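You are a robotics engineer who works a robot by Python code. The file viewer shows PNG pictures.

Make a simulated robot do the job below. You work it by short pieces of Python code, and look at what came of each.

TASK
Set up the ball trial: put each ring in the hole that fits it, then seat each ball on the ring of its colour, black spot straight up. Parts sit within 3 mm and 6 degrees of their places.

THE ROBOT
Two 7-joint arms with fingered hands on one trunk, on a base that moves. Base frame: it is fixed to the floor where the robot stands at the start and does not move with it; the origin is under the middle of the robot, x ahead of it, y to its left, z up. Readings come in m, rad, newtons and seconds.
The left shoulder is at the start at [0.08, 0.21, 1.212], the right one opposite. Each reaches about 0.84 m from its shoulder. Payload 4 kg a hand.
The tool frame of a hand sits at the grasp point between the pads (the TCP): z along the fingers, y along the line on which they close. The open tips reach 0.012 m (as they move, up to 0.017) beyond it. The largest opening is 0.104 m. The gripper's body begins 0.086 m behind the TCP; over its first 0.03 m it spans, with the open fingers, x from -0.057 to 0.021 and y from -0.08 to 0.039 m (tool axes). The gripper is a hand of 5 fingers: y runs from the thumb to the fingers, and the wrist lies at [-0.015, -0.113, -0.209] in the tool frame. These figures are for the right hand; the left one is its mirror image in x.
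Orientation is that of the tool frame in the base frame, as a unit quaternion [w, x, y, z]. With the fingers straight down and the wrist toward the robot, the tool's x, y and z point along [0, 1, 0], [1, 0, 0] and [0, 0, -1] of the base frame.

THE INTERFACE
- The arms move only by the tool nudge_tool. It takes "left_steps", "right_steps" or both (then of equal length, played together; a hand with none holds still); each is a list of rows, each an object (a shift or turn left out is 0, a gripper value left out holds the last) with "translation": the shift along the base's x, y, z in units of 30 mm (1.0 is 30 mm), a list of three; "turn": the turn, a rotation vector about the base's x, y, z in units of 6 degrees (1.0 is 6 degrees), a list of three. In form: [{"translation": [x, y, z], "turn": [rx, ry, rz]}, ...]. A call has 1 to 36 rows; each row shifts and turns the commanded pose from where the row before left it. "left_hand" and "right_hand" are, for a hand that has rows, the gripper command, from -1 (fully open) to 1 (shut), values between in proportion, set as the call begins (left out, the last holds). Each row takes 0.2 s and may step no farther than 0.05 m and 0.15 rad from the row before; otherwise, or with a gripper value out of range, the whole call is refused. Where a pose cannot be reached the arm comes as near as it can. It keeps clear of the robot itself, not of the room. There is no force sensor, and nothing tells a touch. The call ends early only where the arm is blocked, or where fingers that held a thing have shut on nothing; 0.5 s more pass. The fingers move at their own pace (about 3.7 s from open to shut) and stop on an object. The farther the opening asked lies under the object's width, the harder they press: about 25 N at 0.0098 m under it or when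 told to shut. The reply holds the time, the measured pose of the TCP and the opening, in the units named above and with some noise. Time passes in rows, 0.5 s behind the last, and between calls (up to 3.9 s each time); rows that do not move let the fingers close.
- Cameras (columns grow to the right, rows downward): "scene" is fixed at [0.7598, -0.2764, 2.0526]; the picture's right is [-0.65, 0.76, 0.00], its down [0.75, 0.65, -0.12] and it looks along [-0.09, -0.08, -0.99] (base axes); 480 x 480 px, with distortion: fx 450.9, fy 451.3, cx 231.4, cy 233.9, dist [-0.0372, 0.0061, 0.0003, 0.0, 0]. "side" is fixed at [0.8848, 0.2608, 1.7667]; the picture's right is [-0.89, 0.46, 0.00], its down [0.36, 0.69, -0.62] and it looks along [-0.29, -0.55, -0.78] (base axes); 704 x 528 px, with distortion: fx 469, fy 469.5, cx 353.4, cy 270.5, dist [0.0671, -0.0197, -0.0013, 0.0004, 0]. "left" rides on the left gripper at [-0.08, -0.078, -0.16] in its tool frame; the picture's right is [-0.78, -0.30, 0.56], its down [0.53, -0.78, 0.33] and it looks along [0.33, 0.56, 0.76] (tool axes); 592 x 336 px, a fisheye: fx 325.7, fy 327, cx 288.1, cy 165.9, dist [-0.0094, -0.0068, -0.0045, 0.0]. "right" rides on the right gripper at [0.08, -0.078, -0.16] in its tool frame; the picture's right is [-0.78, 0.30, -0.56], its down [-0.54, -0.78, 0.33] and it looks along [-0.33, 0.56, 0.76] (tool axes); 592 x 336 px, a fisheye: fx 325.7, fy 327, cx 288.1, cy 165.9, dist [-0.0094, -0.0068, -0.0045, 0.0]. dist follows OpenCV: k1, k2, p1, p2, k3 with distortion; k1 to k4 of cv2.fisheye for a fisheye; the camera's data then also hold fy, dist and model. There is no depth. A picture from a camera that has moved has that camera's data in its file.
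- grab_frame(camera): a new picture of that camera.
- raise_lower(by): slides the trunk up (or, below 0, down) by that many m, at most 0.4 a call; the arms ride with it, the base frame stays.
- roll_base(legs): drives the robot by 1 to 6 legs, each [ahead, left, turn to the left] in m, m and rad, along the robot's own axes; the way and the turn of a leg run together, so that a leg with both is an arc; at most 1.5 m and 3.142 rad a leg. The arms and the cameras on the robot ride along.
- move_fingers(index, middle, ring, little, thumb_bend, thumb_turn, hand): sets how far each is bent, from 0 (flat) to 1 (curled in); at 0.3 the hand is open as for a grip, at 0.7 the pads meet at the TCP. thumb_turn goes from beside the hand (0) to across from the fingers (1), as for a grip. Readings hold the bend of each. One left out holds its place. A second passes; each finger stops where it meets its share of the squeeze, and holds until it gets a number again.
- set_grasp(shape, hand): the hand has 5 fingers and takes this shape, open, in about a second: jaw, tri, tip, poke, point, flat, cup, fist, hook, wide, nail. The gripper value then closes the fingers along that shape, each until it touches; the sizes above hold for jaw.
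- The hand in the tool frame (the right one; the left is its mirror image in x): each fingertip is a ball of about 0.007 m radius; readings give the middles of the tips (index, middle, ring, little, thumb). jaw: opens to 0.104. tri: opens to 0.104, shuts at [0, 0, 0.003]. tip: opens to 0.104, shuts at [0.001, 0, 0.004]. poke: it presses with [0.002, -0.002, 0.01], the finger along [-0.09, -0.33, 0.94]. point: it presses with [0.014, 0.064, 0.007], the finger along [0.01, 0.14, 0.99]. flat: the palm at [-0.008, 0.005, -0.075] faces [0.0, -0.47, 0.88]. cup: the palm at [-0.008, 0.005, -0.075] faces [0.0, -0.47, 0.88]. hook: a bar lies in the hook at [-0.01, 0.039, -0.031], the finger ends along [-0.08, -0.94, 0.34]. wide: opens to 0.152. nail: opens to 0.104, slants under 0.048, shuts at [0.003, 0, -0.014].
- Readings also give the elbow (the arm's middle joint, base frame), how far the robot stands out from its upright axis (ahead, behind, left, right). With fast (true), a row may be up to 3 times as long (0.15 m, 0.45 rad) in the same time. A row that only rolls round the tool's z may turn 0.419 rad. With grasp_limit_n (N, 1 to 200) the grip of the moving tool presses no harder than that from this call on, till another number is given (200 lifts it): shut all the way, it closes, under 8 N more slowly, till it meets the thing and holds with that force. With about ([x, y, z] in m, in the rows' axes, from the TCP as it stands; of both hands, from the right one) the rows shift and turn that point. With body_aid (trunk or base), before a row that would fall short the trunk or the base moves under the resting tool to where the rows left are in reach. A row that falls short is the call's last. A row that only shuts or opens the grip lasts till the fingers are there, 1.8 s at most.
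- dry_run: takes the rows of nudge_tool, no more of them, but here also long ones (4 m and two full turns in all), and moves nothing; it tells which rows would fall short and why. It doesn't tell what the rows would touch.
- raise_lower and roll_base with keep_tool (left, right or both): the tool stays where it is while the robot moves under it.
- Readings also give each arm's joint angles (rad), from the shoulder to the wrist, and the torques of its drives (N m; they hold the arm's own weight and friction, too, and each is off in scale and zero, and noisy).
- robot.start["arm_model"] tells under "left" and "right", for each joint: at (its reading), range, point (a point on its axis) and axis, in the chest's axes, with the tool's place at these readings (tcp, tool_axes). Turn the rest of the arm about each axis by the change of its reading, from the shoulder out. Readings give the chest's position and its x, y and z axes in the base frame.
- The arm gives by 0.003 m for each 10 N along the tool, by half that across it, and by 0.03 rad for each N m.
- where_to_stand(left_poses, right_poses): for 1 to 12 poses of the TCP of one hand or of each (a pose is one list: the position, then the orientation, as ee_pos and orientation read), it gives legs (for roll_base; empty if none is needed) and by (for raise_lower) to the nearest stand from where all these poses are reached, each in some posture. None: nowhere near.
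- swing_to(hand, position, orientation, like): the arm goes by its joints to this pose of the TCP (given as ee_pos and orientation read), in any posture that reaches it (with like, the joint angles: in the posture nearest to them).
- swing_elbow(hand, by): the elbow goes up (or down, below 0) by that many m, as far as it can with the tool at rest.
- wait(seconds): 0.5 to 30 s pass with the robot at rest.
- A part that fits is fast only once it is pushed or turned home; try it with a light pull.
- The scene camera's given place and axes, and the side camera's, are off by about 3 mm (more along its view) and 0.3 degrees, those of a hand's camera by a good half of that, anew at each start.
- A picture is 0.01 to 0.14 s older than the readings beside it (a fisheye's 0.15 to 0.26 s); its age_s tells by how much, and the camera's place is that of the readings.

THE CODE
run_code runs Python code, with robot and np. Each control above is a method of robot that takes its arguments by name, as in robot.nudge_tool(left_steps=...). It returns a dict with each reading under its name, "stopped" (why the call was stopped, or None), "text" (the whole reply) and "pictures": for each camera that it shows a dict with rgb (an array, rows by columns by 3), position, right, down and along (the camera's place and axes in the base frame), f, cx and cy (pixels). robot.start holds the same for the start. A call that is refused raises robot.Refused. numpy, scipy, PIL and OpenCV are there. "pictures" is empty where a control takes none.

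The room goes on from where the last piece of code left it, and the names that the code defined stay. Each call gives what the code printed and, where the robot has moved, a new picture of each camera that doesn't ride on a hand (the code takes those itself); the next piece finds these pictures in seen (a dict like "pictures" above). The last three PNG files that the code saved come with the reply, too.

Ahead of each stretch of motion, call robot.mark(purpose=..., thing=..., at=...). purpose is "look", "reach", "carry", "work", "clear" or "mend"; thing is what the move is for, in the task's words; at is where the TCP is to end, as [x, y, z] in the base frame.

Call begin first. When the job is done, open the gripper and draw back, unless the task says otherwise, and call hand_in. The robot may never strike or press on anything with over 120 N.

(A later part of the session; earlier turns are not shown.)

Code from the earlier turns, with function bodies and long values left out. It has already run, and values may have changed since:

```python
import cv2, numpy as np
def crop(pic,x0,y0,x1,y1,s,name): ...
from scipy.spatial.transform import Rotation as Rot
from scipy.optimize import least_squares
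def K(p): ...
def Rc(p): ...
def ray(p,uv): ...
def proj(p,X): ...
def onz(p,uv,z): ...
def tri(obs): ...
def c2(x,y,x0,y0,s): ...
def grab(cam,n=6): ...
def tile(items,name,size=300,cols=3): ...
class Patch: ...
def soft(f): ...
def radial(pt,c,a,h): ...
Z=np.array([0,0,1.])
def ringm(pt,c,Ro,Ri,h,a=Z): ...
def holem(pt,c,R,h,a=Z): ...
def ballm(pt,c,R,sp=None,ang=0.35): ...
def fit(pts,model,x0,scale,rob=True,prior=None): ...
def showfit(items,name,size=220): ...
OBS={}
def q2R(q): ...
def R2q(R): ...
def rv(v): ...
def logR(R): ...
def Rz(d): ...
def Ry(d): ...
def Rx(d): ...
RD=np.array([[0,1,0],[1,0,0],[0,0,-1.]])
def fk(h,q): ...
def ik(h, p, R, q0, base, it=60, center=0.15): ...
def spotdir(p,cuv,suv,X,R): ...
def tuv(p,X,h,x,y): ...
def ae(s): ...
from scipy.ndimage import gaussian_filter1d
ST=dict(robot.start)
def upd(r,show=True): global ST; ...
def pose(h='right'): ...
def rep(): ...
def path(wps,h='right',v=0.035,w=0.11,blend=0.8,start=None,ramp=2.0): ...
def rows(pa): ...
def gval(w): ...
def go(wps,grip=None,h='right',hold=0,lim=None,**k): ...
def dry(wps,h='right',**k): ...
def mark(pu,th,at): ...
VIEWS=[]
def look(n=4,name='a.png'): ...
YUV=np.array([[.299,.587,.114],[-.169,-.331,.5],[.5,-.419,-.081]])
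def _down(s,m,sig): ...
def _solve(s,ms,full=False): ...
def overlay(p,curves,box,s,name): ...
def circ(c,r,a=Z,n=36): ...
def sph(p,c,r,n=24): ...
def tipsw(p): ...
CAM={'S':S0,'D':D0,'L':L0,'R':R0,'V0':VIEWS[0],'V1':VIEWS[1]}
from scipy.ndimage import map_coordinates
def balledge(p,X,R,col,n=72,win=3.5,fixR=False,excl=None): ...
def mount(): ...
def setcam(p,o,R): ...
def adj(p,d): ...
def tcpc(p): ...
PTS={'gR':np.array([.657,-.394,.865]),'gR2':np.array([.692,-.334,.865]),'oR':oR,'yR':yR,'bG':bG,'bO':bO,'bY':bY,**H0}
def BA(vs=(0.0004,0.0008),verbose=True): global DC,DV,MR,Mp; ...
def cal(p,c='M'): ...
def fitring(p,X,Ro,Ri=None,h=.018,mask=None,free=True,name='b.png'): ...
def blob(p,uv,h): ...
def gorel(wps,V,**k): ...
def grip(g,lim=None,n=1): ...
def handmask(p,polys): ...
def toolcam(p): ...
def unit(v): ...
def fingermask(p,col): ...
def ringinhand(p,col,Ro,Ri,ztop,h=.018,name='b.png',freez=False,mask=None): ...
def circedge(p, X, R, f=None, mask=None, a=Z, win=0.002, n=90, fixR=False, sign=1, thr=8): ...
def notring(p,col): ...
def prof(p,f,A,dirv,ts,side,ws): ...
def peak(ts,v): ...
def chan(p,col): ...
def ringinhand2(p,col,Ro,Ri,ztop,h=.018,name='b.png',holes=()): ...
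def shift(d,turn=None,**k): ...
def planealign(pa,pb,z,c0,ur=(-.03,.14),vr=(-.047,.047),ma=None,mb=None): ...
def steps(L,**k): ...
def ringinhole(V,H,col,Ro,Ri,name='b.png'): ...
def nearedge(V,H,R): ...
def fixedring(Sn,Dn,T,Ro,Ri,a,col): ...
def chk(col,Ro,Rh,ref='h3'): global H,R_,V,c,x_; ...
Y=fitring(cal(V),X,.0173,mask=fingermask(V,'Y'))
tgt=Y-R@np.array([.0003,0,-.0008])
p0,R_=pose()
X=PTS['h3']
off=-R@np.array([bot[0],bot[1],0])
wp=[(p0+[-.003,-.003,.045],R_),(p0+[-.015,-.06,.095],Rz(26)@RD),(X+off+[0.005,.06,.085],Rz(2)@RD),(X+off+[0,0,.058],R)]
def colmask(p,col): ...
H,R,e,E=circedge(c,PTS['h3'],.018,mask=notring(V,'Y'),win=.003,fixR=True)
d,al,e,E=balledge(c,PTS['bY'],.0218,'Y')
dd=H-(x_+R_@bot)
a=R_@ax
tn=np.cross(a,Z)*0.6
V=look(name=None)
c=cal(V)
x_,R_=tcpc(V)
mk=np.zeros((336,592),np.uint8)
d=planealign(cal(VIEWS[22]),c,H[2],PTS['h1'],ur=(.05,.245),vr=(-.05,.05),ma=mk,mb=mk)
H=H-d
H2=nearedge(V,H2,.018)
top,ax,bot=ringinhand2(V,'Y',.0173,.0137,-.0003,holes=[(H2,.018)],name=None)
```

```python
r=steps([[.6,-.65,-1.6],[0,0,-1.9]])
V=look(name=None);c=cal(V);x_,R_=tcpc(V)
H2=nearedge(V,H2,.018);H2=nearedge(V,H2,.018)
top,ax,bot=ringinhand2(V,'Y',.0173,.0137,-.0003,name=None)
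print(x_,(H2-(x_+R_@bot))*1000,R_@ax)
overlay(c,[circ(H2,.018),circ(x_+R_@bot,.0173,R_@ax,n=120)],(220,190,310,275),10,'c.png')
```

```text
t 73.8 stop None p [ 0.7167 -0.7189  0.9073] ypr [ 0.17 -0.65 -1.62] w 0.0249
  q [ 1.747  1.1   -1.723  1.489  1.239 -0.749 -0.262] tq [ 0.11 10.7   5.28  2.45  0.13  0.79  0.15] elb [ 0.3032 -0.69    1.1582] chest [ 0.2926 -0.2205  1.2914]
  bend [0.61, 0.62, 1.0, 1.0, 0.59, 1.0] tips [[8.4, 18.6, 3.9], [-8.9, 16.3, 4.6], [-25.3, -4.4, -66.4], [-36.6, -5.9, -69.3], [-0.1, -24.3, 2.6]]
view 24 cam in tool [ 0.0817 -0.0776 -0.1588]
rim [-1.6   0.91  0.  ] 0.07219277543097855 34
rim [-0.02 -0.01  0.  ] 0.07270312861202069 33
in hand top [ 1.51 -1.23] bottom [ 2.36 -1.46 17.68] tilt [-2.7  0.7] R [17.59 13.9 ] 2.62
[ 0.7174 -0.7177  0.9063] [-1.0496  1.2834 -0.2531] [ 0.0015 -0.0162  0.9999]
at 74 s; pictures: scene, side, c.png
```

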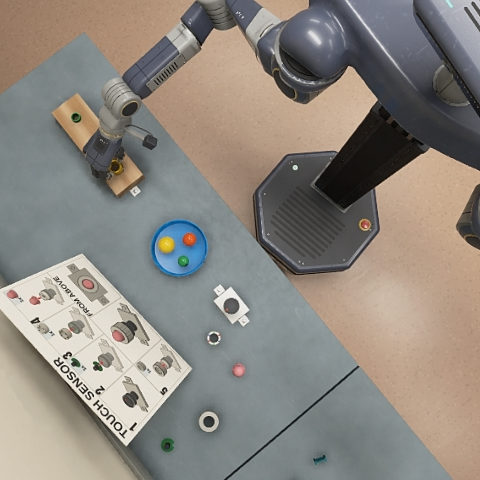

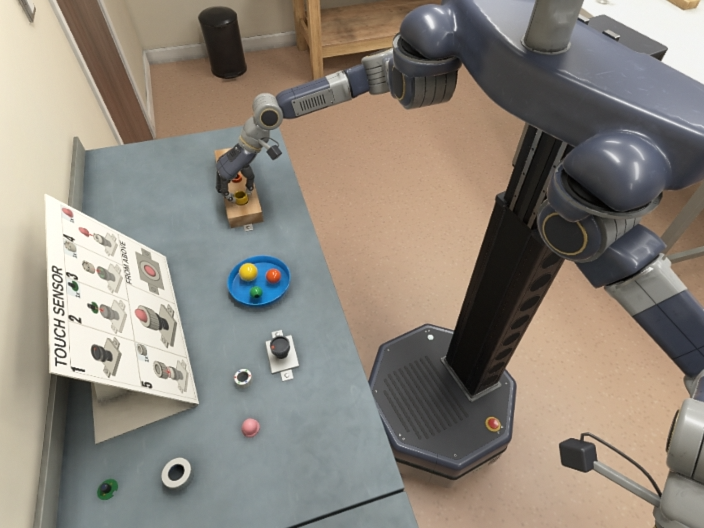

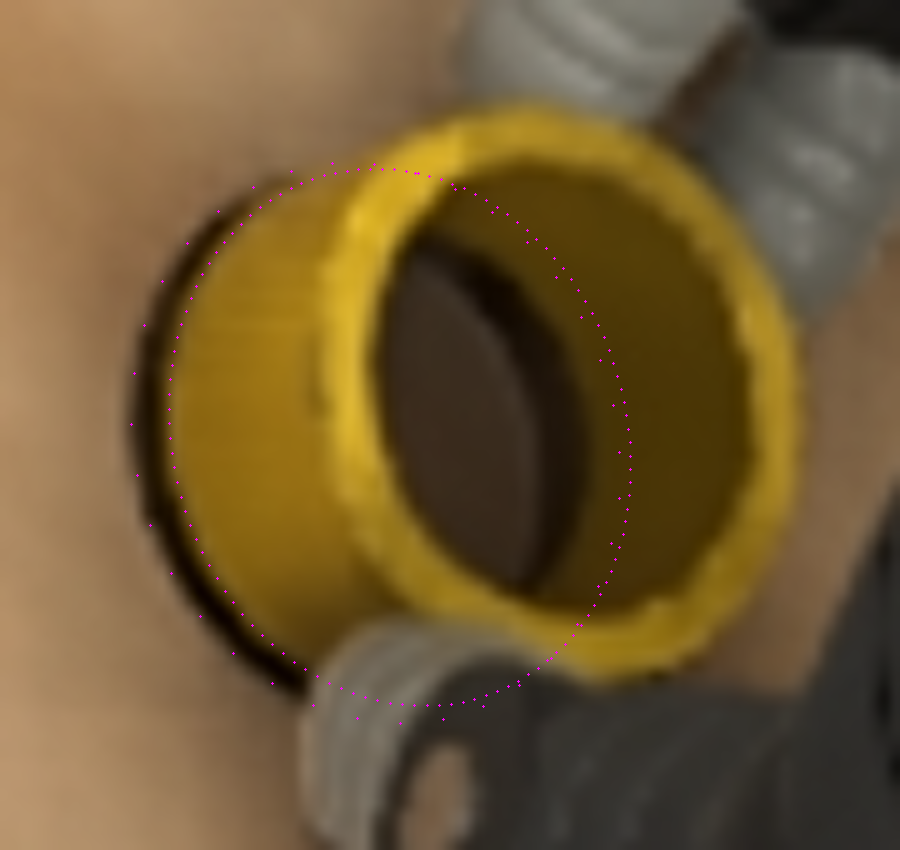

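```python
ux=unit((PTS['h3']-PTS['h1'])*[1,1,0]);vx=np.cross(ux,Z);B0=PTS['h3'].copy()
def bodymask(p):
    m=fingermask(p,'Y').copy();m[colmask(p,'Y')|colmask(p,'O')|colmask(p,'G')]=0
    cv2.fillPoly(m,[np.array([(268,190),(280,150),(305,120),(365,104),(400,105),(452,150),(530,222),(591,220),(591,335),(392,335),(388,285),(320,318),(292,305),(292,255),(305,232),(350,198),(345,170),(305,222)],np.int32)],0)
    return cv2.erode(m,np.ones((5,5),np.uint8))
def blockedges(p,d,E0,win=.003):
    f=p['rgbf']@YUV[0];m=bodymask(p);out=[]
    for k,(nrm,al,ts) in enumerate([(vx,ux,np.arange(-.23,.052,.003)),(-vx,ux,np.arange(-.23,.052,.003)),(ux,vx,np.r_[np.arange(-.04,-.015,.002),np.arange(.016,.041,.002)]),(-ux,vx,np.arange(-.04,.041,.003))]):
        for t in ts:
            rr=E0[k]+np.linspace(-win,win,41);Q=B0+d+t*al+rr[:,None]*nrm;uv=proj(p,Q)
            if uv.min()<1 or uv[:,0].max()>590 or uv[:,1].max()>334: continue
            if m[np.round(uv[:,1]).astype(int),np.round(uv[:,0]).astype(int)].min()==0: continue
            v=-map_coordinates(f,[uv[:,1],uv[:,0]],order=1);gr=np.maximum(np.gradient(gaussian_filter1d(v,2)),0)
            if gr.sum()<10: continue
            gr=np.maximum(gr-.5*gr.max(),0);out.append((k,gr@uv/gr.sum()))
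    return np.array([k for k,u in out]),np.array([u for k,u in out])
NR=np.array([vx,-vx,ux,-ux]);E0=np.array([.045,.045,.057,.237])
for nm in ['V14','V4','V0']:
    p=adj(CAM[nm],DC['M']+DC[nm]);k,uv=blockedges(p,np.zeros(3),E0);e=((onz(p,uv,B0[2])-B0)*NR[k]).sum(1)
    print(nm,[(round(np.median(e[k==i])*1000,2),round(np.std(e[k==i])*1000,2),(k==i).sum()) for i in range(4) if (k==i).any()])
    if nm=='V14': E1=np.array([np.median(e[k==i]) if (k==i).any() else E0[i] for i in range(4)])
def blockpose(V,verbose=False):
    p=cal(V);d=np.zeros(3)
    for win in [.004,.002]:
        k,uv=blockedges(p,d,E1,win);D_=ray(p,uv);o=p['position']
        def res(z):
            DD=D_@rv(z[3:]*.0015).T;B=B0+z[:3]*.001;Q=o+DD*((B[2]-o[2])/DD[:,2])[:,None]
            return np.r_[(((Q-B)*NR[k]).sum(1)-E1[k])/.0004,z[:3]/2,z[3:]]
        s=least_squares(res,np.zeros(6),loss='soft_l1');d=s.x[:3]*.001
    q=setcam(V,V['position']-d,rv(s.x[3:]*.0015)@Rc(V))
    if verbose: print('blk',np.round(s.x,2),np.bincount(k),'sd',np.round(np.sqrt(np.diag(np.linalg.inv(s.jac.T@s.jac)))[:3],2),np.round(tcpc(q)[0]*1000,2))
    return q
for i in [4,5,6,7,8,9,10,11,14,15,16,17,18,19,22,23,24]: print(i,end=' ');q=blockpose(VIEWS[i],True)
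```

```text
V14 [(np.float64(44.45), np.float64(0.05), np.int64(46)), (np.float64(44.39), np.float64(0.21), np.int64(67)), (np.float64(57.39), np.float64(0.16), np.int64(24))]
V4 [(np.float64(44.09), np.float64(0.09), np.int64(64)), (np.float64(44.24), np.float64(0.1), np.int64(46))]
V0 [(np.float64(44.51), np.float64(0.15), np.int64(50)), (np.float64(44.2), np.float64(0.14), np.int64(34)), (np.float64(57.19), np.float64(0.15), np.int64(26))]
4 blk [ 0.02 -0.   -1.38  0.54 -0.1   0.15] [64 64] sd [0.49 1.97 0.19] [ 680.48 -894.08  937.13]
5 blk [-0.03  0.   -0.53 -0.14  0.02  0.71] [56 33] sd [0.46 1.97 0.21] [ 681.73 -890.19  908.49]
6 blk [ 0.76 -0.13  0.33  0.29  0.   -0.38] [54 30] sd [0.46 1.98 0.22] [ 682.01 -892.17  902.92]
7 blk [-0.19  0.04 -0.38  0.46 -0.1  -0.3 ] [53 29] sd [0.46 1.97 0.23] [ 681.94 -892.9   902.59]
8 blk [ 0.23 -0.04  2.46  0.09  0.02  0.17] [54 30] sd [0.46 1.97 0.22] [ 682.19 -891.85  903.  ]
9 blk [ 1.09 -0.18  0.26  0.23  0.03 -0.06] [53 31] sd [0.46 1.99 0.21] [ 681.16 -892.64  901.26]
10 blk [ 0.77 -0.13 -0.31  0.29 -0.   -0.43] [54 28] sd [0.46 1.98 0.22] [ 681.13 -894.02  899.55]
11 blk [-0.4   0.07  1.81  0.2  -0.05 -0.12] [63 46] sd [0.48 1.97 0.2 ] [ 681.3  -893.04  935.96]
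14 blk [0.27 0.62 0.02 0.15 0.16 1.02] [46 68 24] sd [0.3  0.39 0.32] [ 699.21 -803.95  944.85]
15 blk [-1.1  -0.04  0.42  0.16  0.18  1.51] [41 64 23] sd [0.25 0.36 0.3 ] [ 700.65 -804.63  910.75]
16 blk [ 0.13 -0.53 -0.11  0.14  0.19  1.27] [40 63 22] sd [0.24 0.36 0.3 ] [ 701.4  -805.27  906.07]
17 blk [-0.27 -0.66 -0.26  0.08  0.16  1.22] [39 62 22] sd [0.24 0.36 0.3 ] [ 700.08 -804.48  905.72]
18 blk [ 0.98 -1.72 -1.27  0.24  0.2   2.97] [38 62 22] sd [0.24 0.37 0.3 ] [ 700.42 -804.89  903.23]
19 blk [-1.29 -1.41  2.31  0.49  0.06  1.06] [47 59 23] sd [0.28 0.44 0.31] [ 699.78 -804.79  934.66]
22 blk [ 0.79 -0.01 -0.07 -0.07  0.05 -0.04] [15 38 26] sd [0.32 0.35 0.41] [ 713.93 -716.75  945.79]
23 blk [ 1.47 -0.3   1.09 -0.15  0.16  0.83] [ 7 34 26] sd [0.29 0.31 0.44] [ 715.59 -716.07  909.5 ]
24 blk [ 0.77 -0.1  -1.36 -0.17 -0.01  0.49] [ 8 33 26] sd [0.28 0.3  0.43] [ 716.68 -717.56  907.69]
at 74 s; pictures: none, as the robot has not moved
```

```python
def chk2(n,col,Ro,Ri,Rh,zt):
    global V,c,x_,R_,H,top,ax,bot
    V=look(name=None);q=blockpose(V,True);c=cal(q);x_,R_=tcpc(q);H=PTS[n]
    H2=nearedge(q,H,Rh)
    top,ax,bot=ringinhand2(V,col,Ro,Ri,zt,name=None)
    print('foot',(H-(x_+R_@bot))*1000,(H2-(x_+R_@bot))*1000,R_@ax)
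    overlay(c,[circ(H,Rh),circ(x_+R_@bot,Ro,R_@ax,n=120)],(220,190,310,275),10,'c.png')
r=steps([[-.3,.45,-1.2],[0,0,-1.3]])
chk2('h3','Y',.0173,.0137,.018,-.001)
```

```text
t 74.7 stop None p [ 0.7175 -0.7168  0.9043] ypr [ 0.17 -0.65 -1.62] w 0.0249
  q [ 1.747  1.096 -1.726  1.491  1.23  -0.745 -0.258] tq [ 0.07 10.83  5.6   2.82  0.23  0.67  0.17] elb [ 0.303  -0.6899  1.1594] chest [ 0.2926 -0.2205  1.2914]
  bend [0.61, 0.62, 1.0, 1.0, 0.59, 1.0] tips [[8.4, 18.6, 3.9], [-8.9, 16.3, 4.6], [-25.3, -4.4, -66.4], [-36.6, -5.9, -69.3], [-0.1, -24.3, 2.6]]
view 25 cam in tool [ 0.0796 -0.0779 -0.1603]
blk [ 1.27 -1.14  0.56 -0.13  0.12  1.05] [ 6 33 26] sd [0.29 0.3  0.45] [ 716.69 -716.39  904.36]
rim [0.28 0.39 0.  ] 0.08459109200555093 25
in hand top [ 1.84 -1.62] bottom [ 2.52 -1.8  16.99] tilt [-2.2  0.6] R [17.28 13.86] 2.19
foot [-0.6073 -0.4133  1.0163] [-0.3236 -0.0217  1.0163] [-0.0014 -0.0072  1.    ]
at 75 s; pictures: scene, side, c.png
```

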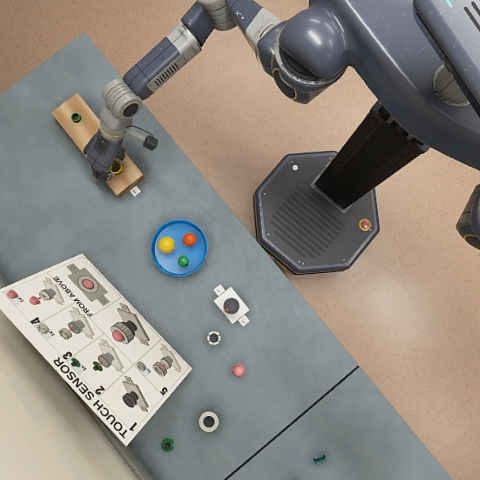

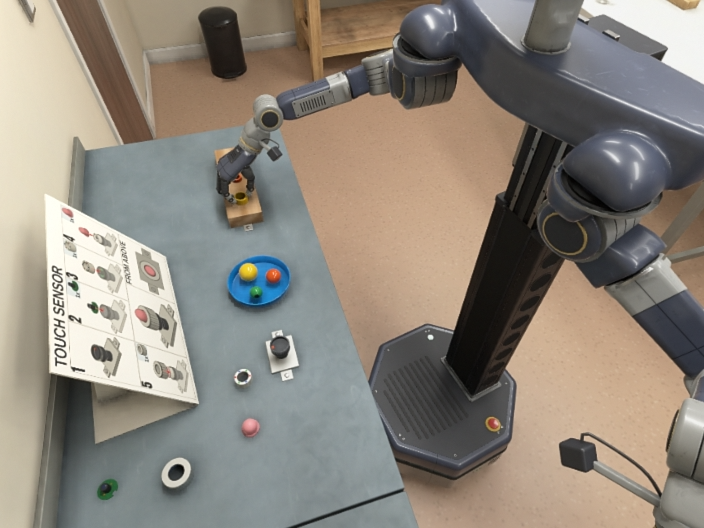

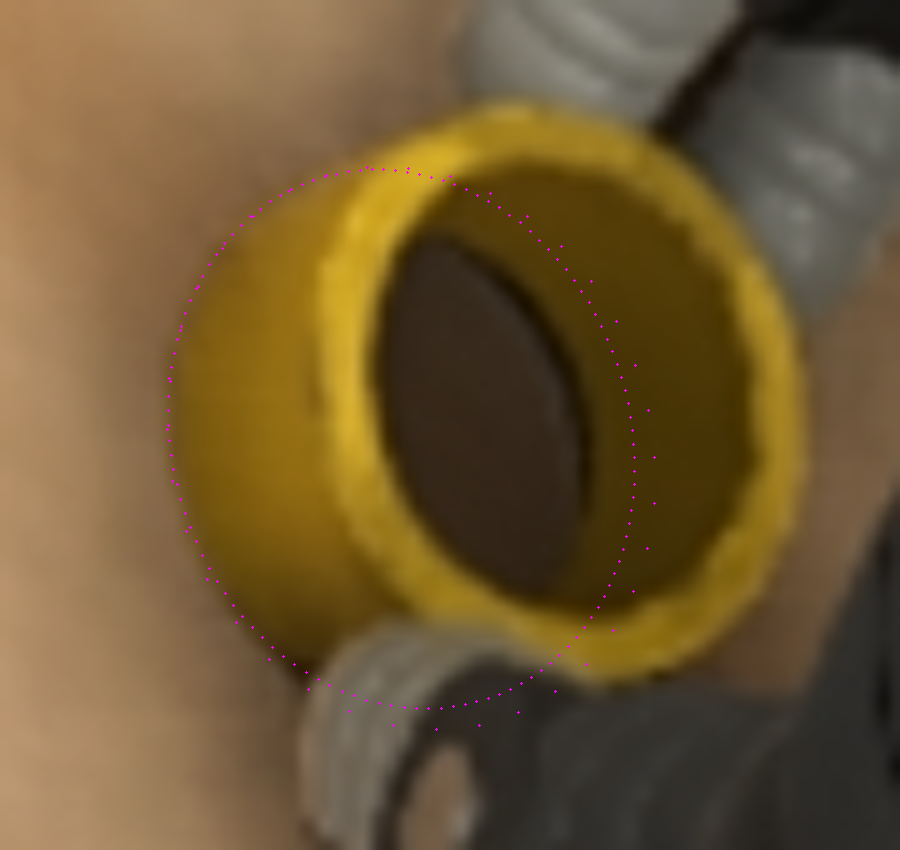

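```python
r=steps([[-.25,-.1,-1.2],[0,0,-1.5],[0,0,-1.3]])
chk2('h3','Y',.0173,.0137,.018,-.001)
```

```text
t 75.8 stop None p [ 0.7162 -0.7173  0.9   ] ypr [ 0.17 -0.65 -1.62] w 0.0249
  q [ 1.751  1.087 -1.731  1.484  1.229 -0.74  -0.265] tq [ 0.18 10.52  5.17  3.06  0.26  0.7   0.16] elb [ 0.304  -0.6882  1.1581] chest [ 0.2926 -0.2205  1.2914]
  bend [0.6, 0.61, 1.0, 1.0, 0.59, 1.0] tips [[8.4, 18.6, 3.9], [-8.0, 17.6, 4.9], [-25.3, -4.4, -66.4], [-36.6, -5.9, -69.3], [-0.1, -22.9, 3.7]]
view 26 cam in tool [ 0.0799 -0.0768 -0.1604]
blk [ 1.85 -0.98  0.04 -0.18  0.09  0.49] [ 7 34 26] sd [0.27 0.29 0.45] [ 715.99 -716.6   900.64]
rim [0.31 0.56 0.  ] 0.09995478412487199 29
in hand top [ 2.24 -1.45] bottom [ 3.45 -1.34 16.96] tilt [-3.9 -0.3] R [15.49 13.7 ] 2.35
foot [-0.3622 -1.1538  4.7321] [-0.0566 -0.5946  4.7321] [-0.0174 -0.0373  0.9992]
at 76 s; pictures: scene, side, c.png
```

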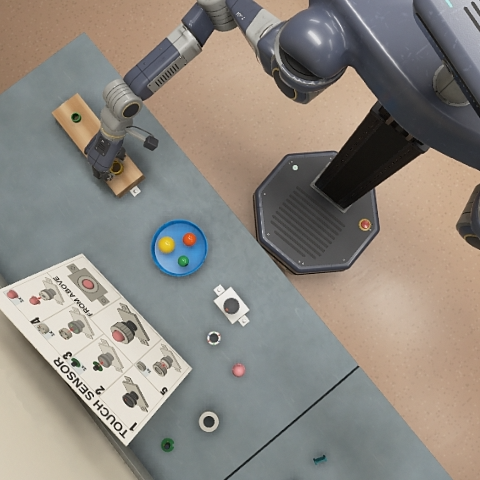

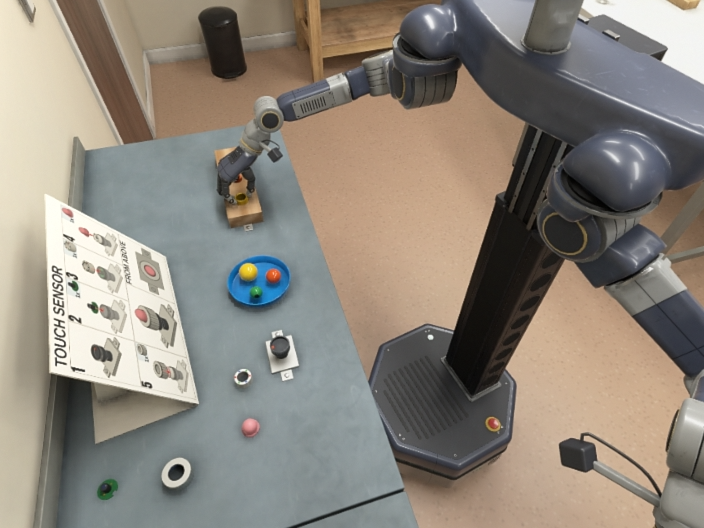

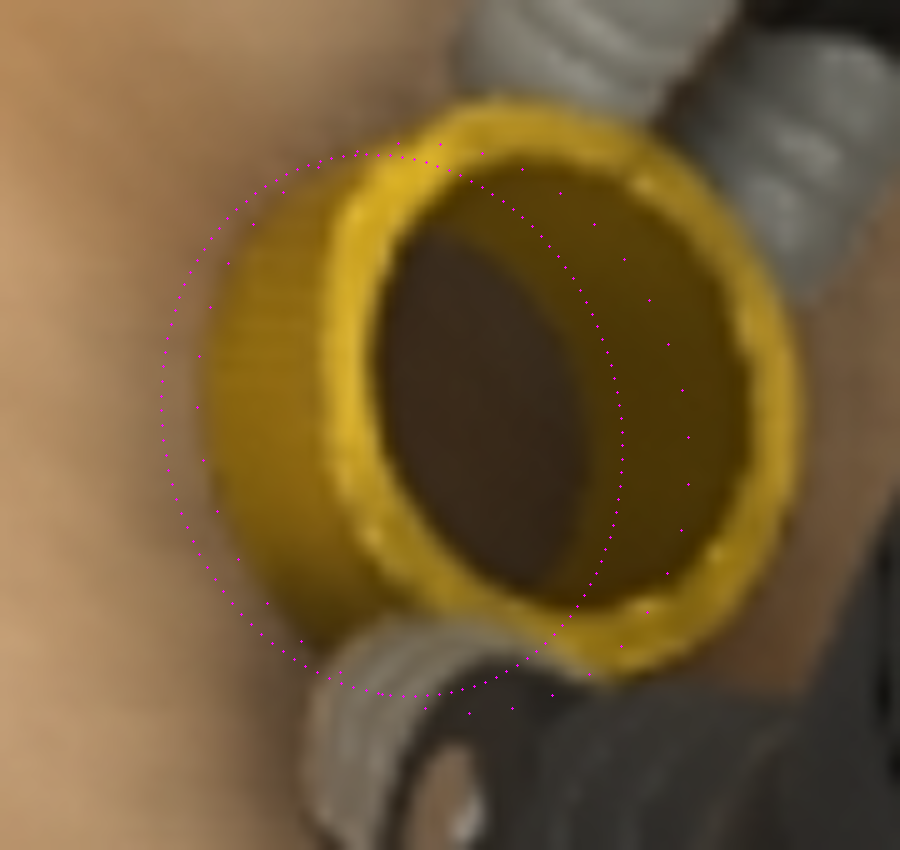

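```python
mark('clear','yellow ring',PTS['h3']+[0,0,.06])
r=steps([[0,0,0],[0,0,.2],[0,0,0],[0,0,0],[0,0,1],[0,0,7],[0,0,16],[0,0,18],[0,0,9]],right_hand=gval(.047))
V=look();q=blockpose(V,True);c=cal(q);x_,R_=tcpc(q)
x=ringinhole(q,PTS['h3'],'Y',.0173,.0137)
Sn=cal(grab('scene',8),'S');Dn=cal(grab('side',8),'D')
tile([(p,proj(p,PTS[n]),h) for n in ['bG','bO','bY'] for p,h in [(Sn,12),(Dn,14),(c,34)]],'c.png')
```

```text
t 78.8 stop None p [ 0.7172 -0.7172  0.9531] ypr [ 0.17 -0.65 -1.62] w 0.0468
  q [ 1.756  1.183 -1.667  1.571  1.278 -0.827 -0.202] tq [-0.14 11.04  5.55  2.02  0.2   0.71  0.09] elb [ 0.301  -0.6968  1.1792] chest [ 0.2926 -0.2204  1.2915]
  bend [0.52, 0.52, 0.95, 0.96, 0.53, 1.0] tips [[9.3, 29.8, 4.1], [-8.0, 30.5, 4.5], [-25.0, -6.6, -54.7], [-37.2, -9.2, -62.0], [-0.1, -32.5, 2.8]]
view 27 cam in tool [ 0.08   -0.0792 -0.1581]
blk [ 0.38 -1.03  1.13 -0.01  0.1   0.12] [34 36 26] sd [0.32 0.34 0.37] [ 716.17 -716.51  950.43]
in hole [-1.01  1.38 12.15 17.04 13.45] 3.0589174693376657
at 79 s; pictures: scene, side, a.png, b.png, c.png
```

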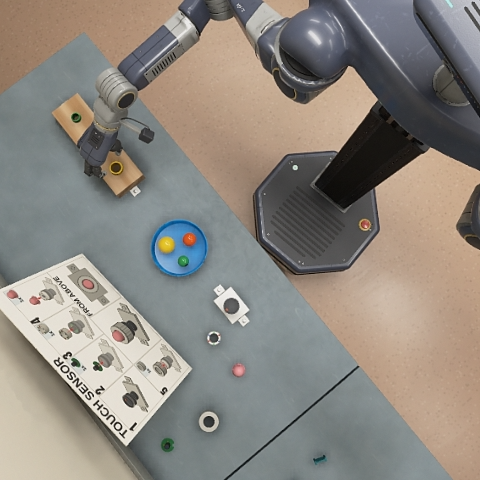

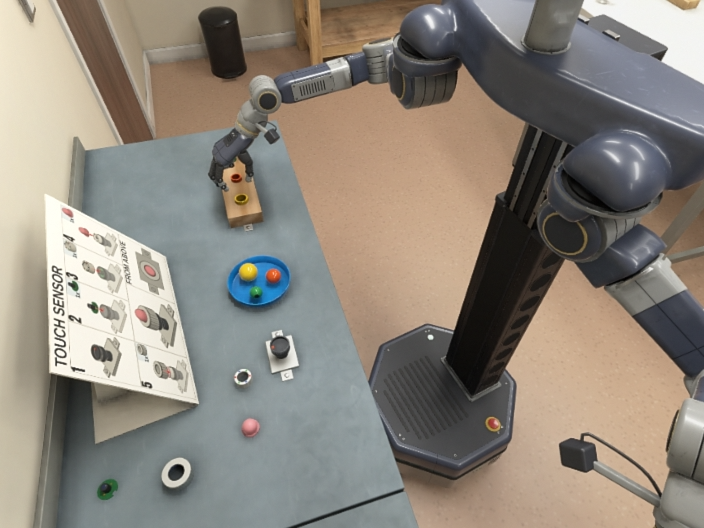

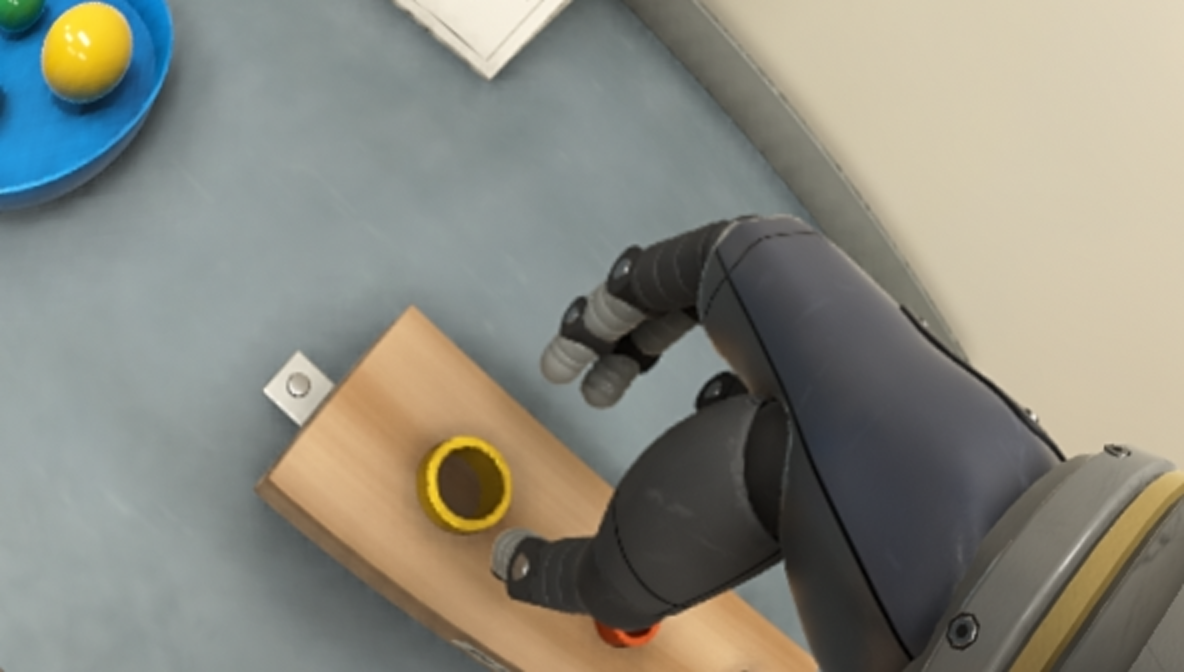

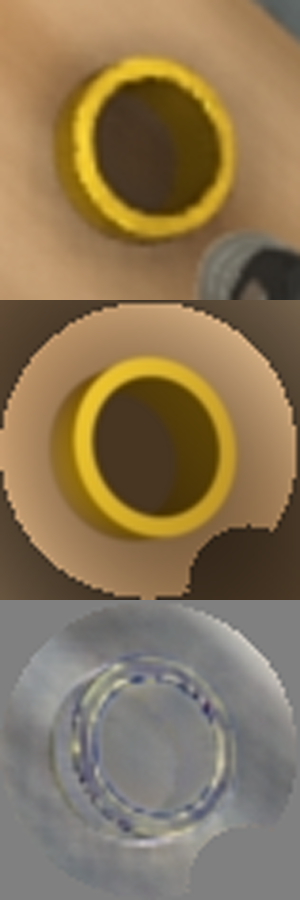

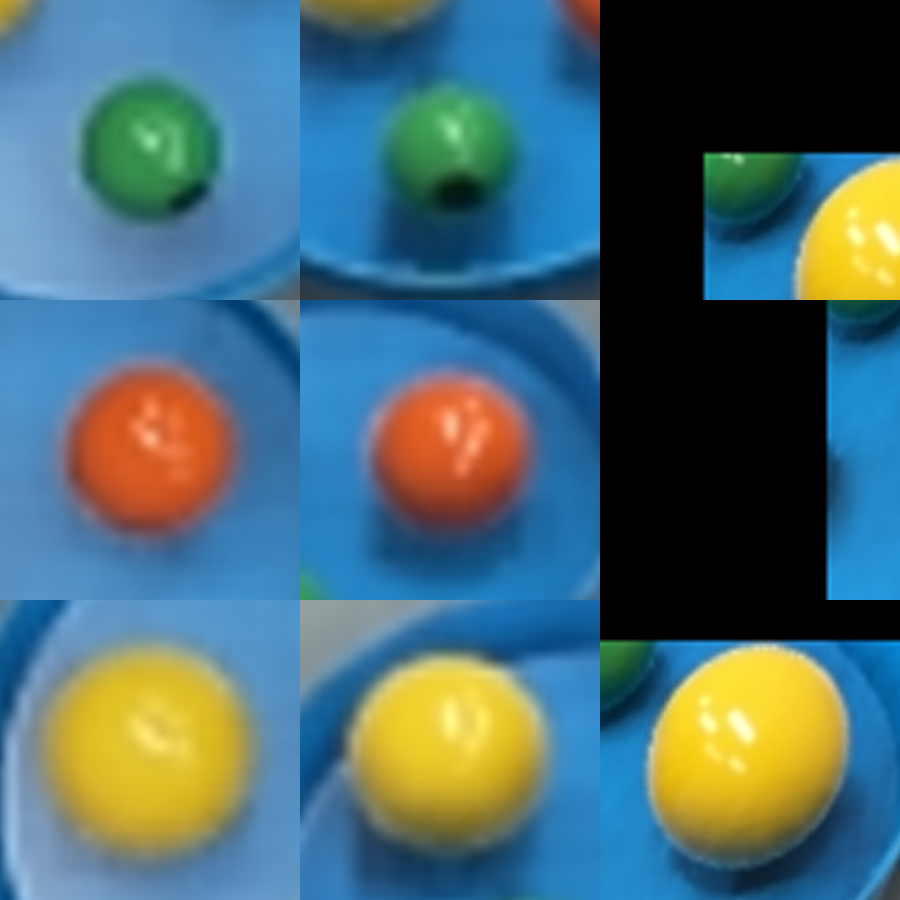

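```python
def vc(k): return adj(CAM[k],DC['M']+DC[k])
BR={'bG':.0141,'bO':.0175,'bY':.0219}
def sdir(az,po): az,po=np.radians([az,po]);return np.array([np.cos(az)*np.sin(po),np.sin(az)*np.sin(po),np.cos(po)])
def fitspot(ps,X,R,col,s0,ang=0.36,free=False,name='b.png',masks=None,refit=True):
    pts=[]
    for i,p in enumerate(ps):
        m=None if masks is None else masks[i]
        C=X
        if refit: d,al,e,E=balledge(p,X,R,col,excl=m);C=p['position']+d*np.linalg.norm(X-p['position'])
        pt=Patch(p,C,R+.0005,m);pt.C=C;pts.append(pt)
    e1=unit(np.cross(s0,[.1,.2,1]));e2=np.cross(s0,e1);sp=lambda x:unit(s0+x[0]*e1+x[1]*e2)
    def mod(pt,x):
        ms=ballm(pt,pt.C,R,sp(x),x[2] if free else ang);return [ms[0],(ms[1][0],2),ms[2]]
    x,e=fit(pts,mod,[0,0]+([ang] if free else []),.08)
    if name: showfit([(pt,mod(pt,x)) for pt in pts],name,260)
    return sp(x),(x[2] if free else ang),e
sG,a,e=fitspot([Sn,Dn,vc('V1')],PTS['bG'],BR['bG'],'G',sdir(80,70),free=True,name='a.png');print(ae(sG),np.degrees(a),e)
sO,a,e=fitspot([vc('R')],PTS['bO'],BR['bO'],'O',sdir(-169,120),name='b.png');print(ae(sO),np.degrees(a),e)
# dish rim
def rimpts(p,C,R):
    f=p['rgbf'][...,2]-p['rgbf'][...,0]
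    X,R,e,E=circedge(p,C,R,f=f,sign=-1,win=.008,thr=40);return X,R,e
for z in [.87,.875,.88,.885]:
    print(z,[(np.round(X[:2]*1000,1),round(R*1000,1)) for X,R,e in [rimpts(p,np.array([.765,-.453,z]),.075) for p in [Sn,Dn,vc('V0'),vc('R')]]])
overlay(vc('V1'),[circ(np.array([.765,-.452,z]),.075,n=90) for z in [.8515,.878]],(240,60,380,230),5,'c.png')
tc=toolcam(VIEWS[1])
for nm,uv,xx in [('dip',(287,158),.016),('pip',(312,133),.018),('mcp',(365,135),.022),('tip',(260,284),.007),('tmcp',(310,295),.008),('tbase',(360,235),.012)]:
    d=ray(tc,uv);print(nm,(tc['position']+d*(xx-tc['position'][0])/d[0])*1000)
```

```text
[77.8 81.4] 21.483249756598394 4.213951155563347
[-161.3  121.3] 20.626480624709636 5.139359385463579
0.87 [(array([ 765.2, -453.7]), np.float64(74.7)), (array([ 764.6, -456.6]), np.float64(74.6)), (array([ 766.7, -451.3]), np.float64(74.9)), (array([ 771.4, -454.3]), np.float64(75.2))]
0.875 [(array([ 765.1, -452.9]), np.float64(74.4)), (array([ 765.3, -452.6]), np.float64(74.2)), (array([ 765. , -452.8]), np.float64(74.0)), (array([ 765. , -452.9]), np.float64(74.1))]
0.88 [(array([ 765.1, -452.2]), np.float64(74.1)), (array([ 765.9, -448.6]), np.float64(73.8)), (array([ 763.2, -454.3]), np.float64(73.2)), (array([ 758.6, -451.6]), np.float64(73.1))]
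0.885 [(array([ 765.1, -451.4]), np.float64(73.7)), (array([ 766.6, -444.6]), np.float64(73.4)), (array([ 761.5, -455.8]), np.float64(72.3)), (array([ 752.3, -450.3]), np.float64(72.0))]
dip [ 16.      37.6286 -10.7442]
pip [ 18.      42.9979 -35.8227]
mcp [ 22.       9.6056 -87.6673]
tip [  7.     -39.877  -14.9737]
tmcp [  8.     -46.9223 -59.9495]
tbase [ 12.     -27.5685 -84.3374]
at 79 s; pictures: a.png, b.png, c.png
```

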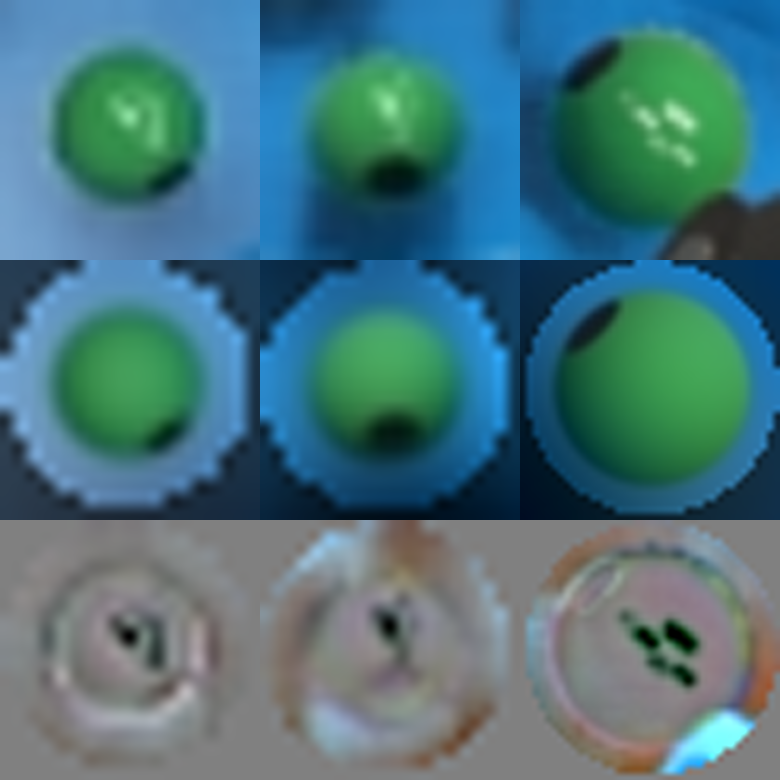

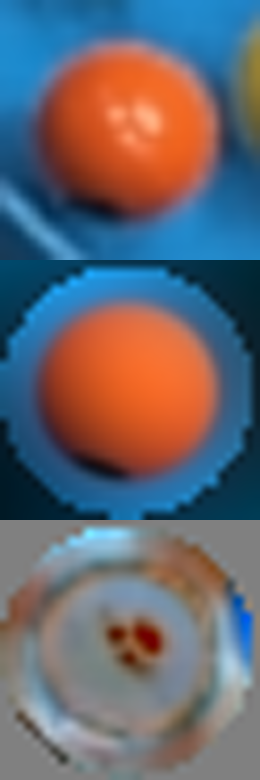

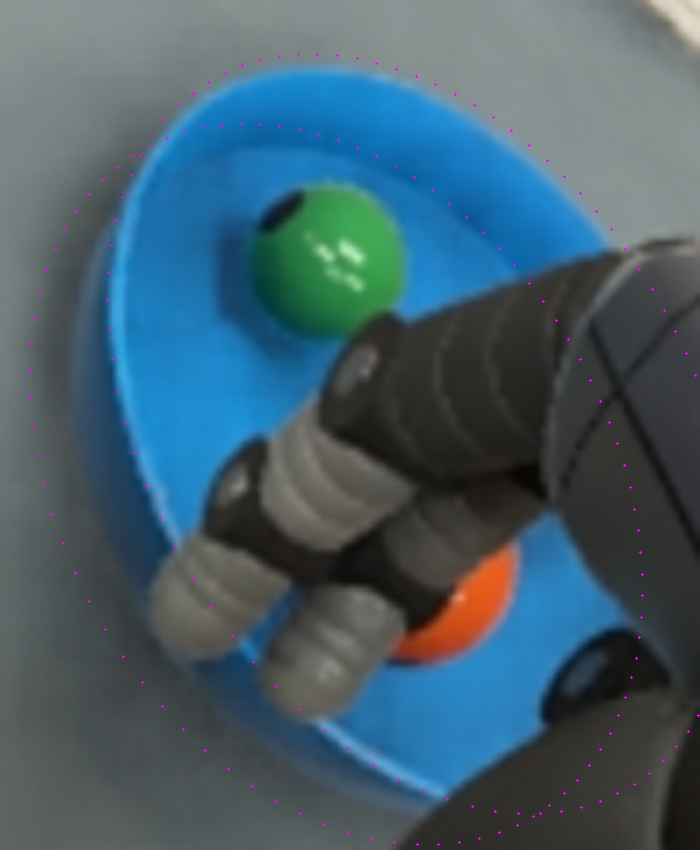

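```python
def handpts(w):
    y=w*500+7;S_=[]
    def cap(a,b,r0,r1=None,tag=''):
        a=np.array(a,float);b=np.array(b,float);r1=r1 or r0;n=int(np.linalg.norm(b-a)/(0.45*min(r0,r1)))+2
        for t in np.linspace(0,1,n): S_.append((*(a+(b-a)*t),r0+(r1-r0)*t,tag))
    for x,xm,tg in [(9,12,'idx'),(-9,-8,'mid')]:
        dip=(x,y+7+(31-y)*.15,-10.5);pip=(x*.5+xm*.5,43-(31-y)*.5,-35)
        cap((x,y,4.2),dip,7.3,8,tg);cap(dip,pip,8,9,tg+'2');cap(pip,(xm,26,-75),9.5,12,tg+'3')
    cap((-25,-7,-55),(-25,-4,-36),8,8,'ring');cap((-25,-4,-36),(-26,18,-30),9,9.5,'ring');cap((-26,18,-30),(-28,26,-75),9.5,12,'ring')
    cap((-36,-8,-62),(-38,-3,-44),8,8,'lit');cap((-38,-3,-44),(-42,15,-40),9,9,'lit');cap((-42,15,-40),(-46,22,-78),9,12,'lit')
    ip=(0,-y-9,-15);mc=(0,-47+(31-y)*.5,-58)
    cap((0,-y-.5,3),ip,8,9.5,'th');cap(ip,mc,9.5,12,'th2');cap(mc,(2,-30,-95),15,22,'th3')
    for x in [6,-16,-40]: cap((x,20,-80),(x*.7-5,-40,-120),18,24,'palm')
    cap((-15,-55,-132),(-15,-113,-209),40,45,'wr');cap((-45,-113,-209),(15,-113,-209),52,52,'wr2')
    cap((80,-78,-160),(86,-88,-174),21,21,'cam');cap((86,-88,-174),(10,-90,-180),12,12,'cam2')
    return np.array([s[:3] for s in S_])*.001,np.array([s[3] for s in S_])*.001,[s[4] for s in S_]
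DCn=np.array([.765,-.4528]);ZB=PTS['h3'][2];ZT=.8518
SEAT={'bG':PTS['h1']+[0,0,.0205],'bO':PTS['h2']+[0,0,.0234],'bY':PTS['h3']+[0,0,.0271]}
RO={'h1':.0122,'h2':.0146,'h3':.0173};RI={'h1':.0094,'h2':.01127,'h3':.0137};HN={'bG':'h1','bO':'h2','bY':'h3'}
BALL={n:PTS[n].copy() for n in BR}
def boxd(q): return np.linalg.norm(np.maximum(q,0),axis=1)+np.minimum(q.max(1),0)
def envd(Q,skip=None,balls=None):
    o={};balls=balls or BALL
    o['table']=boxd(np.c_[(0.672+0.178*Q[:,1]-Q[:,0])*.985,Q[:,2]-ZT])
    rho=np.linalg.norm(Q[:,:2]-DCn,axis=1);o['floor']=boxd(np.c_[rho-.069,Q[:,2]-.8575])
    a=np.array([.0675,.857]);b=np.array([.0735,.8745]);P2=np.c_[rho,Q[:,2]];t=np.clip((P2-a)@(b-a)/((b-a)@(b-a)),0,1);o['rim']=np.linalg.norm(P2-a-t[:,None]*(b-a),axis=1)-.001
    o['block']=boxd(np.c_[np.abs((Q-B0)@vx)-.0445,np.abs((Q-B0)@ux+.09)-.1475,Q[:,2]-ZB])
    for n in RO: o[n]=boxd(np.c_[np.linalg.norm(Q[:,:2]-PTS[n][:2],axis=1)-RO[n],Q[:,2]-ZB-.010])
    o['sensor']=boxd(np.c_[np.linalg.norm(Q[:,:2]-[.79,-.252],axis=1)-.024,Q[:,2]-.895])
    for n in BR:
        if n!=skip: o[n]=np.linalg.norm(Q-balls[n],axis=1)-BR[n]
    p0=np.array([.98,-.224,.852]);up=unit(np.array([1.131,-.2345,1.117])-p0-ux*((np.array([1.131,-.2345,1.117])-p0)@ux));nn=np.cross(up,ux)
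    nn*=np.sign(nn[2]);o['poster']=boxd(np.c_[(Q-p0)@nn-.01,np.abs((Q-p0)@ux+.21)-.22])
    return o
HP={}
def clear(p,R,w,skip,full=False,balls=None):
    k=round(w,3)
    if k not in HP: HP[k]=handpts(k)
    P_,r,tg=HP[k];o=envd(p+P_@R.T,skip,balls);wgt=1+np.linalg.norm(P_,axis=1)/.05
    L=[]
    for n,d in o.items():
        i=np.argmin((d-r)/wgt);L.append(((d[i]-r[i])/wgt[i]*1000,round((d[i]-r[i])*1000,1),n,tg[i]))
    L.sort()
    return ' '.join('%s/%s:%.1f'%(l[2],l[3],l[1]) for l in L[:4]) if full else L[0][0]
BT=np.array([.0006,-.0006,.0035])
def base(): ch=ST['chest position'];return (ch[0],ch[1],0,ch[2])
def Rt(yaw,lean,pitch): return Rz(yaw)@Ry(-pitch)@Rx(-lean)@RD
def eul(R):
    e=Rot.from_matrix(R@RD.T).as_euler('ZYX',degrees=True);return np.round([e[0],-e[2],-e[1]],1)
def placeR(u,yaw):
    v=RD@u;pitch=np.degrees(np.arcsin(v[0]));lean=-np.degrees(np.arctan2(v[1],v[2]));return Rt(yaw,lean,pitch)
def search(n,X,s,yaws,pyaws,leans=range(-60,66,5),pitches=range(-20,31,5),top=10):
    w=2*BR[n]+.008;out=[]
    for yaw in yaws:
        for ln in leans:
            for pi in pitches:
                R1=Rt(yaw,ln,pi);u=R1.T@s
                if u[2]>-.3: continue
                c1=clear(X-R1@BT,R1,w,n)
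                if c1<0: continue
                for py in pyaws:
                    R2=placeR(u,py);c2=clear(SEAT[n]-R2@BT,R2,w,n);out.append((min(c1,c2)+.1*max(c1,c2),R1,R2))
    out.sort(key=lambda a:-a[0]);k=0;q0=ST['right_joint angles']
    for sc,R1,R2 in out[:150]:
        a=ik('right',X-R1@BT,R1,q0,base());b=ik('right',SEAT[n]-R2@BT,R2,q0,base())
        if a[1]>1e-3 or b[1]>1e-3 or min(a[2],b[2])<.25: continue
        print(round(sc,1),eul(R1),eul(R2),round(a[2],2),round(b[2],2),'|',clear(X-R1@BT,R1,w,n,1),'|',clear(SEAT[n]-R2@BT,R2,w,n,1));k+=1
        if k>=top: break
sG=sdir(78,79)
print(placeR(unit([.3,.2,-1]),20)@unit([.3,.2,-1]))
search('bG',BALL['bG'],sG,range(-50,31,10),[-60,-85],leans=range(20,66,5),top=16)
```

```text
[ 0. -0.  1.]
2.2 [-10.  30.  10.] [-85.  -49.5   3.8] 0.58 0.6 | floor/th:2.6 rim/idx:3.1 table/th:8.3 bO/th:15.7 | block/mid:7.2 h1/th:7.4 table/wr2:108.5 h2/th:44.5
2.1 [-10.  30.  10.] [-60.  -49.5   3.8] 0.58 0.39 | floor/th:2.6 rim/idx:3.1 table/th:8.3 bO/th:15.7 | block/lit:8.4 h1/th:7.4 table/wr2:110.9 h2/th:51.2
2.0 [-10.  25.  10.] [-85.  -54.5   3.8] 0.65 0.6 | floor/th:2.6 rim/idx:4.0 table/th:8.3 bO/th:15.2 | block/lit:6.2 h1/th:7.3 table/wr2:95.3 h2/th:44.6
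2.0 [-20.  35.  10.] [-60.  -42.7  -5.8] 0.37 0.3 | floor/th:2.6 rim/idx:4.1 table/th:8.3 sensor/cam:31.3 | block/mid:3.6 h1/mid:6.1 table/lit:49.5 h2/th:52.0
2.0 [-20.  35.  10.] [-85.  -42.7  -5.8] 0.37 0.54 | floor/th:2.6 rim/idx:4.1 table/th:8.3 sensor/cam:31.3 | block/mid:3.6 h1/mid:6.1 table/lit:49.5 h2/th:48.4
1.9 [-20.  30.  10.] [-60.  -47.7  -5.8] 0.42 0.31 | floor/th:2.6 rim/idx:5.1 table/th:8.3 sensor/cam:45.1 | block/mid:3.1 h1/mid:5.9 table/lit:44.2 h2/th:52.0
1.9 [-20.  30.  10.] [-85.  -47.7  -5.8] 0.42 0.55 | floor/th:2.6 rim/idx:5.1 table/th:8.3 sensor/cam:45.1 | block/mid:3.1 h1/mid:5.9 table/lit:44.2 h2/th:48.3
1.9 [-20.  40.  10.] [-60.  -37.7  -5.8] 0.33 0.29 | rim/idx:2.8 floor/th:2.7 sensor/cam:17.3 table/th:8.4 | block/mid:4.2 h1/mid:6.4 table/lit:54.7 h2/th:52.0
1.9 [-20.  40.  10.] [-85.  -37.7  -5.8] 0.33 0.52 | rim/idx:2.8 floor/th:2.7 sensor/cam:17.3 table/th:8.4 | block/mid:4.2 h1/mid:6.4 table/lit:54.7 h2/th:48.4
1.9 [-20.  25.  10.] [-85.  -52.7  -5.8] 0.48 0.56 | floor/th:2.6 rim/idx:6.2 table/th:8.3 sensor/cam:58.7 | block/mid:2.6 h1/mid:5.7 table/lit:38.9 h2/th:48.2
1.8 [-20.  30.   5.] [-60.  -48.3  -6.9] 0.36 0.3 | rim/idx:3.0 floor/idx:4.4 table/idx:10.1 sensor/cam:51.2 | block/mid:2.6 h1/mid:5.7 table/lit:43.3 h2/th:52.1
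1.8 [-20.  30.   5.] [-85.  -48.3  -6.9] 0.36 0.55 | rim/idx:3.0 floor/idx:4.4 table/idx:10.1 sensor/cam:51.2 | block/mid:2.6 h1/mid:5.7 table/lit:43.3 h2/th:48.8
1.7 [-10.  35.  10.] [-85.  -44.5   3.8] 0.52 0.6 | rim/idx:2.1 floor/th:2.6 table/th:8.3 sensor/cam:45.7 | h1/th:7.4 block/mid:7.7 table/wr2:121.7 h2/th:44.3
1.7 [-10.  35.  10.] [-60.  -44.5   3.8] 0.52 0.4 | rim/idx:2.1 floor/th:2.6 table/th:8.3 sensor/cam:45.7 | h1/th:7.4 block/mid:7.7 table/wr2:124.2 h2/th:58.5
1.6 [-20.  25.   5.] [-85.  -53.3  -6.9] 0.41 0.55 | rim/idx:4.2 floor/th:4.8 table/th:10.5 bO/th:19.8 | block/mid:2.1 h1/mid:5.5 table/lit:38.1 h2/th:48.6
1.6 [-10.  25.  10.] [-60.  -54.5   3.8] 0.65 0.38 | floor/th:2.6 rim/idx:4.0 table/th:8.3 bO/th:15.2 | block/lit:3.2 h1/th:7.3 table/wr2:97.4 h2/th:51.2
at 79 s; pictures: none, as the robot has not moved
```

```python
def pathclear(wps,w,skip=None,every=False,**k):
    pa=path(wps,v=.008,w=.04,blend=k.pop('blend',.8)*3.5,**k);cs=[clear(p,R,w,skip) for p,R in pa];i=int(np.argmin(cs))
    print('min at',i,'of',len(pa),clear(*pa[i],w,skip,1))
    if every: print(np.round(cs,1))
n='bG';X=BALL[n];R1=Rt(-14,32,10);g=X-R1@BT;back=unit(Z*1.5-R1[:,2])
print(clear(g,R1,.037,n,1),eul(placeR(R1.T@sG,-70)))
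p0,R_=pose()
wp=[(p0+[.005,.04,.02],Rt(-2,3,1)),(g+back*.09+[0,-.02,0],Rt(-14,30,10)),(g+back*.028,R1)]
pathclear(wp,.040,n,1);pathclear([(g,R1)],.038,n,1,start=wp[-1]);dry(wp)
mark('reach','green ball',g)
r=go(wp,grip=gval(.039))
V=look();c=cal(V);CAM['V28']=V
for b in BR:
    try:
        d,al,e,E=balledge(c,PTS[b],BR[b],b[1],win=5,excl=fingermask(V,b[1]));print(b,len(E),e,np.sin(al)*np.linalg.norm(PTS[b]-c['position'])*1000,(onz(c,proj(c,c['position']+d),PTS[b][2])-PTS[b])*1000)
    except Exception as ex: print(b,'none')
```

```text
floor/th:2.5 rim/idx:3.3 table/th:8.2 sensor/cam:46.6 [-70.  -46.8  -0. ]
min at 49 of 50 rim/idx:19.0 sensor/cam:71.5 bO/th:24.9 floor/th:29.5
[28.4 28.9 30.4 32.6 34.8 37.1 39.4 41.6 41.9 42.1 42.3 42.5 42.5 42.5 42.5 42.6 41.9 41.2 40.4 39.8 39.2 38.8 38.3 37.9 37.6 37.4 37.3 37.3 37.4 36.4 35.4
 34.8 34.6 33.7 32.6 31.6 30.6 29.7 28.7 27.7 26.7 25.5 24.1 22.6 21.1 19.5 17.8 16.2 13.2 12.1]
min at 6 of 7 floor/th:2.5 rim/idx:3.1 table/th:8.2 sensor/cam:46.6
[12.3 11.4  9.   6.4  4.1  2.4  1.6]
every row is in reach
right fingertips at the last pose, as now bent (base frame): [[0.816, -0.417, 0.898], [0.811, -0.431, 0.907], [0.769, -0.403, 0.959], [0.764, -0.408, 0.971], [0.754, -0.409, 0.893]]
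13 rows
t 82.4 stop None p [ 0.7835 -0.4142  0.9004] ypr [-13.91 -10.05 -32.09] w 0.0393
  q [ 0.553  0.77  -1.688  1.557 -0.168 -1.765  1.136] tq [ 0.18  9.76  3.4   3.56 -1.09 -0.23  0.09] elb [ 0.5432 -0.5586  1.0792] chest [ 0.2934 -0.2191  1.2909]
  bend [0.55, 0.55, 0.95, 0.96, 0.55, 1.0] tips [[9.3, 26.5, 4.4], [-8.9, 26.5, 3.7], [-25.0, -6.6, -54.7], [-37.2, -9.2, -62.0], [0.2, -26.2, 3.3]]
view 28 cam in tool [ 0.079  -0.077  -0.1614]
bG 69 0.18694291567321947 14.342063243117625 [ 0.7129 -0.5447  0.    ]
bO 36 0.1455314935590491 17.28937804765818 [ 0.5512 -0.5658  0.    ]
bY 22 0.16524691432969893 19.21269436138825 [3.4109 0.7345 0.    ]
at 82 s; pictures: scene, side, a.png
```

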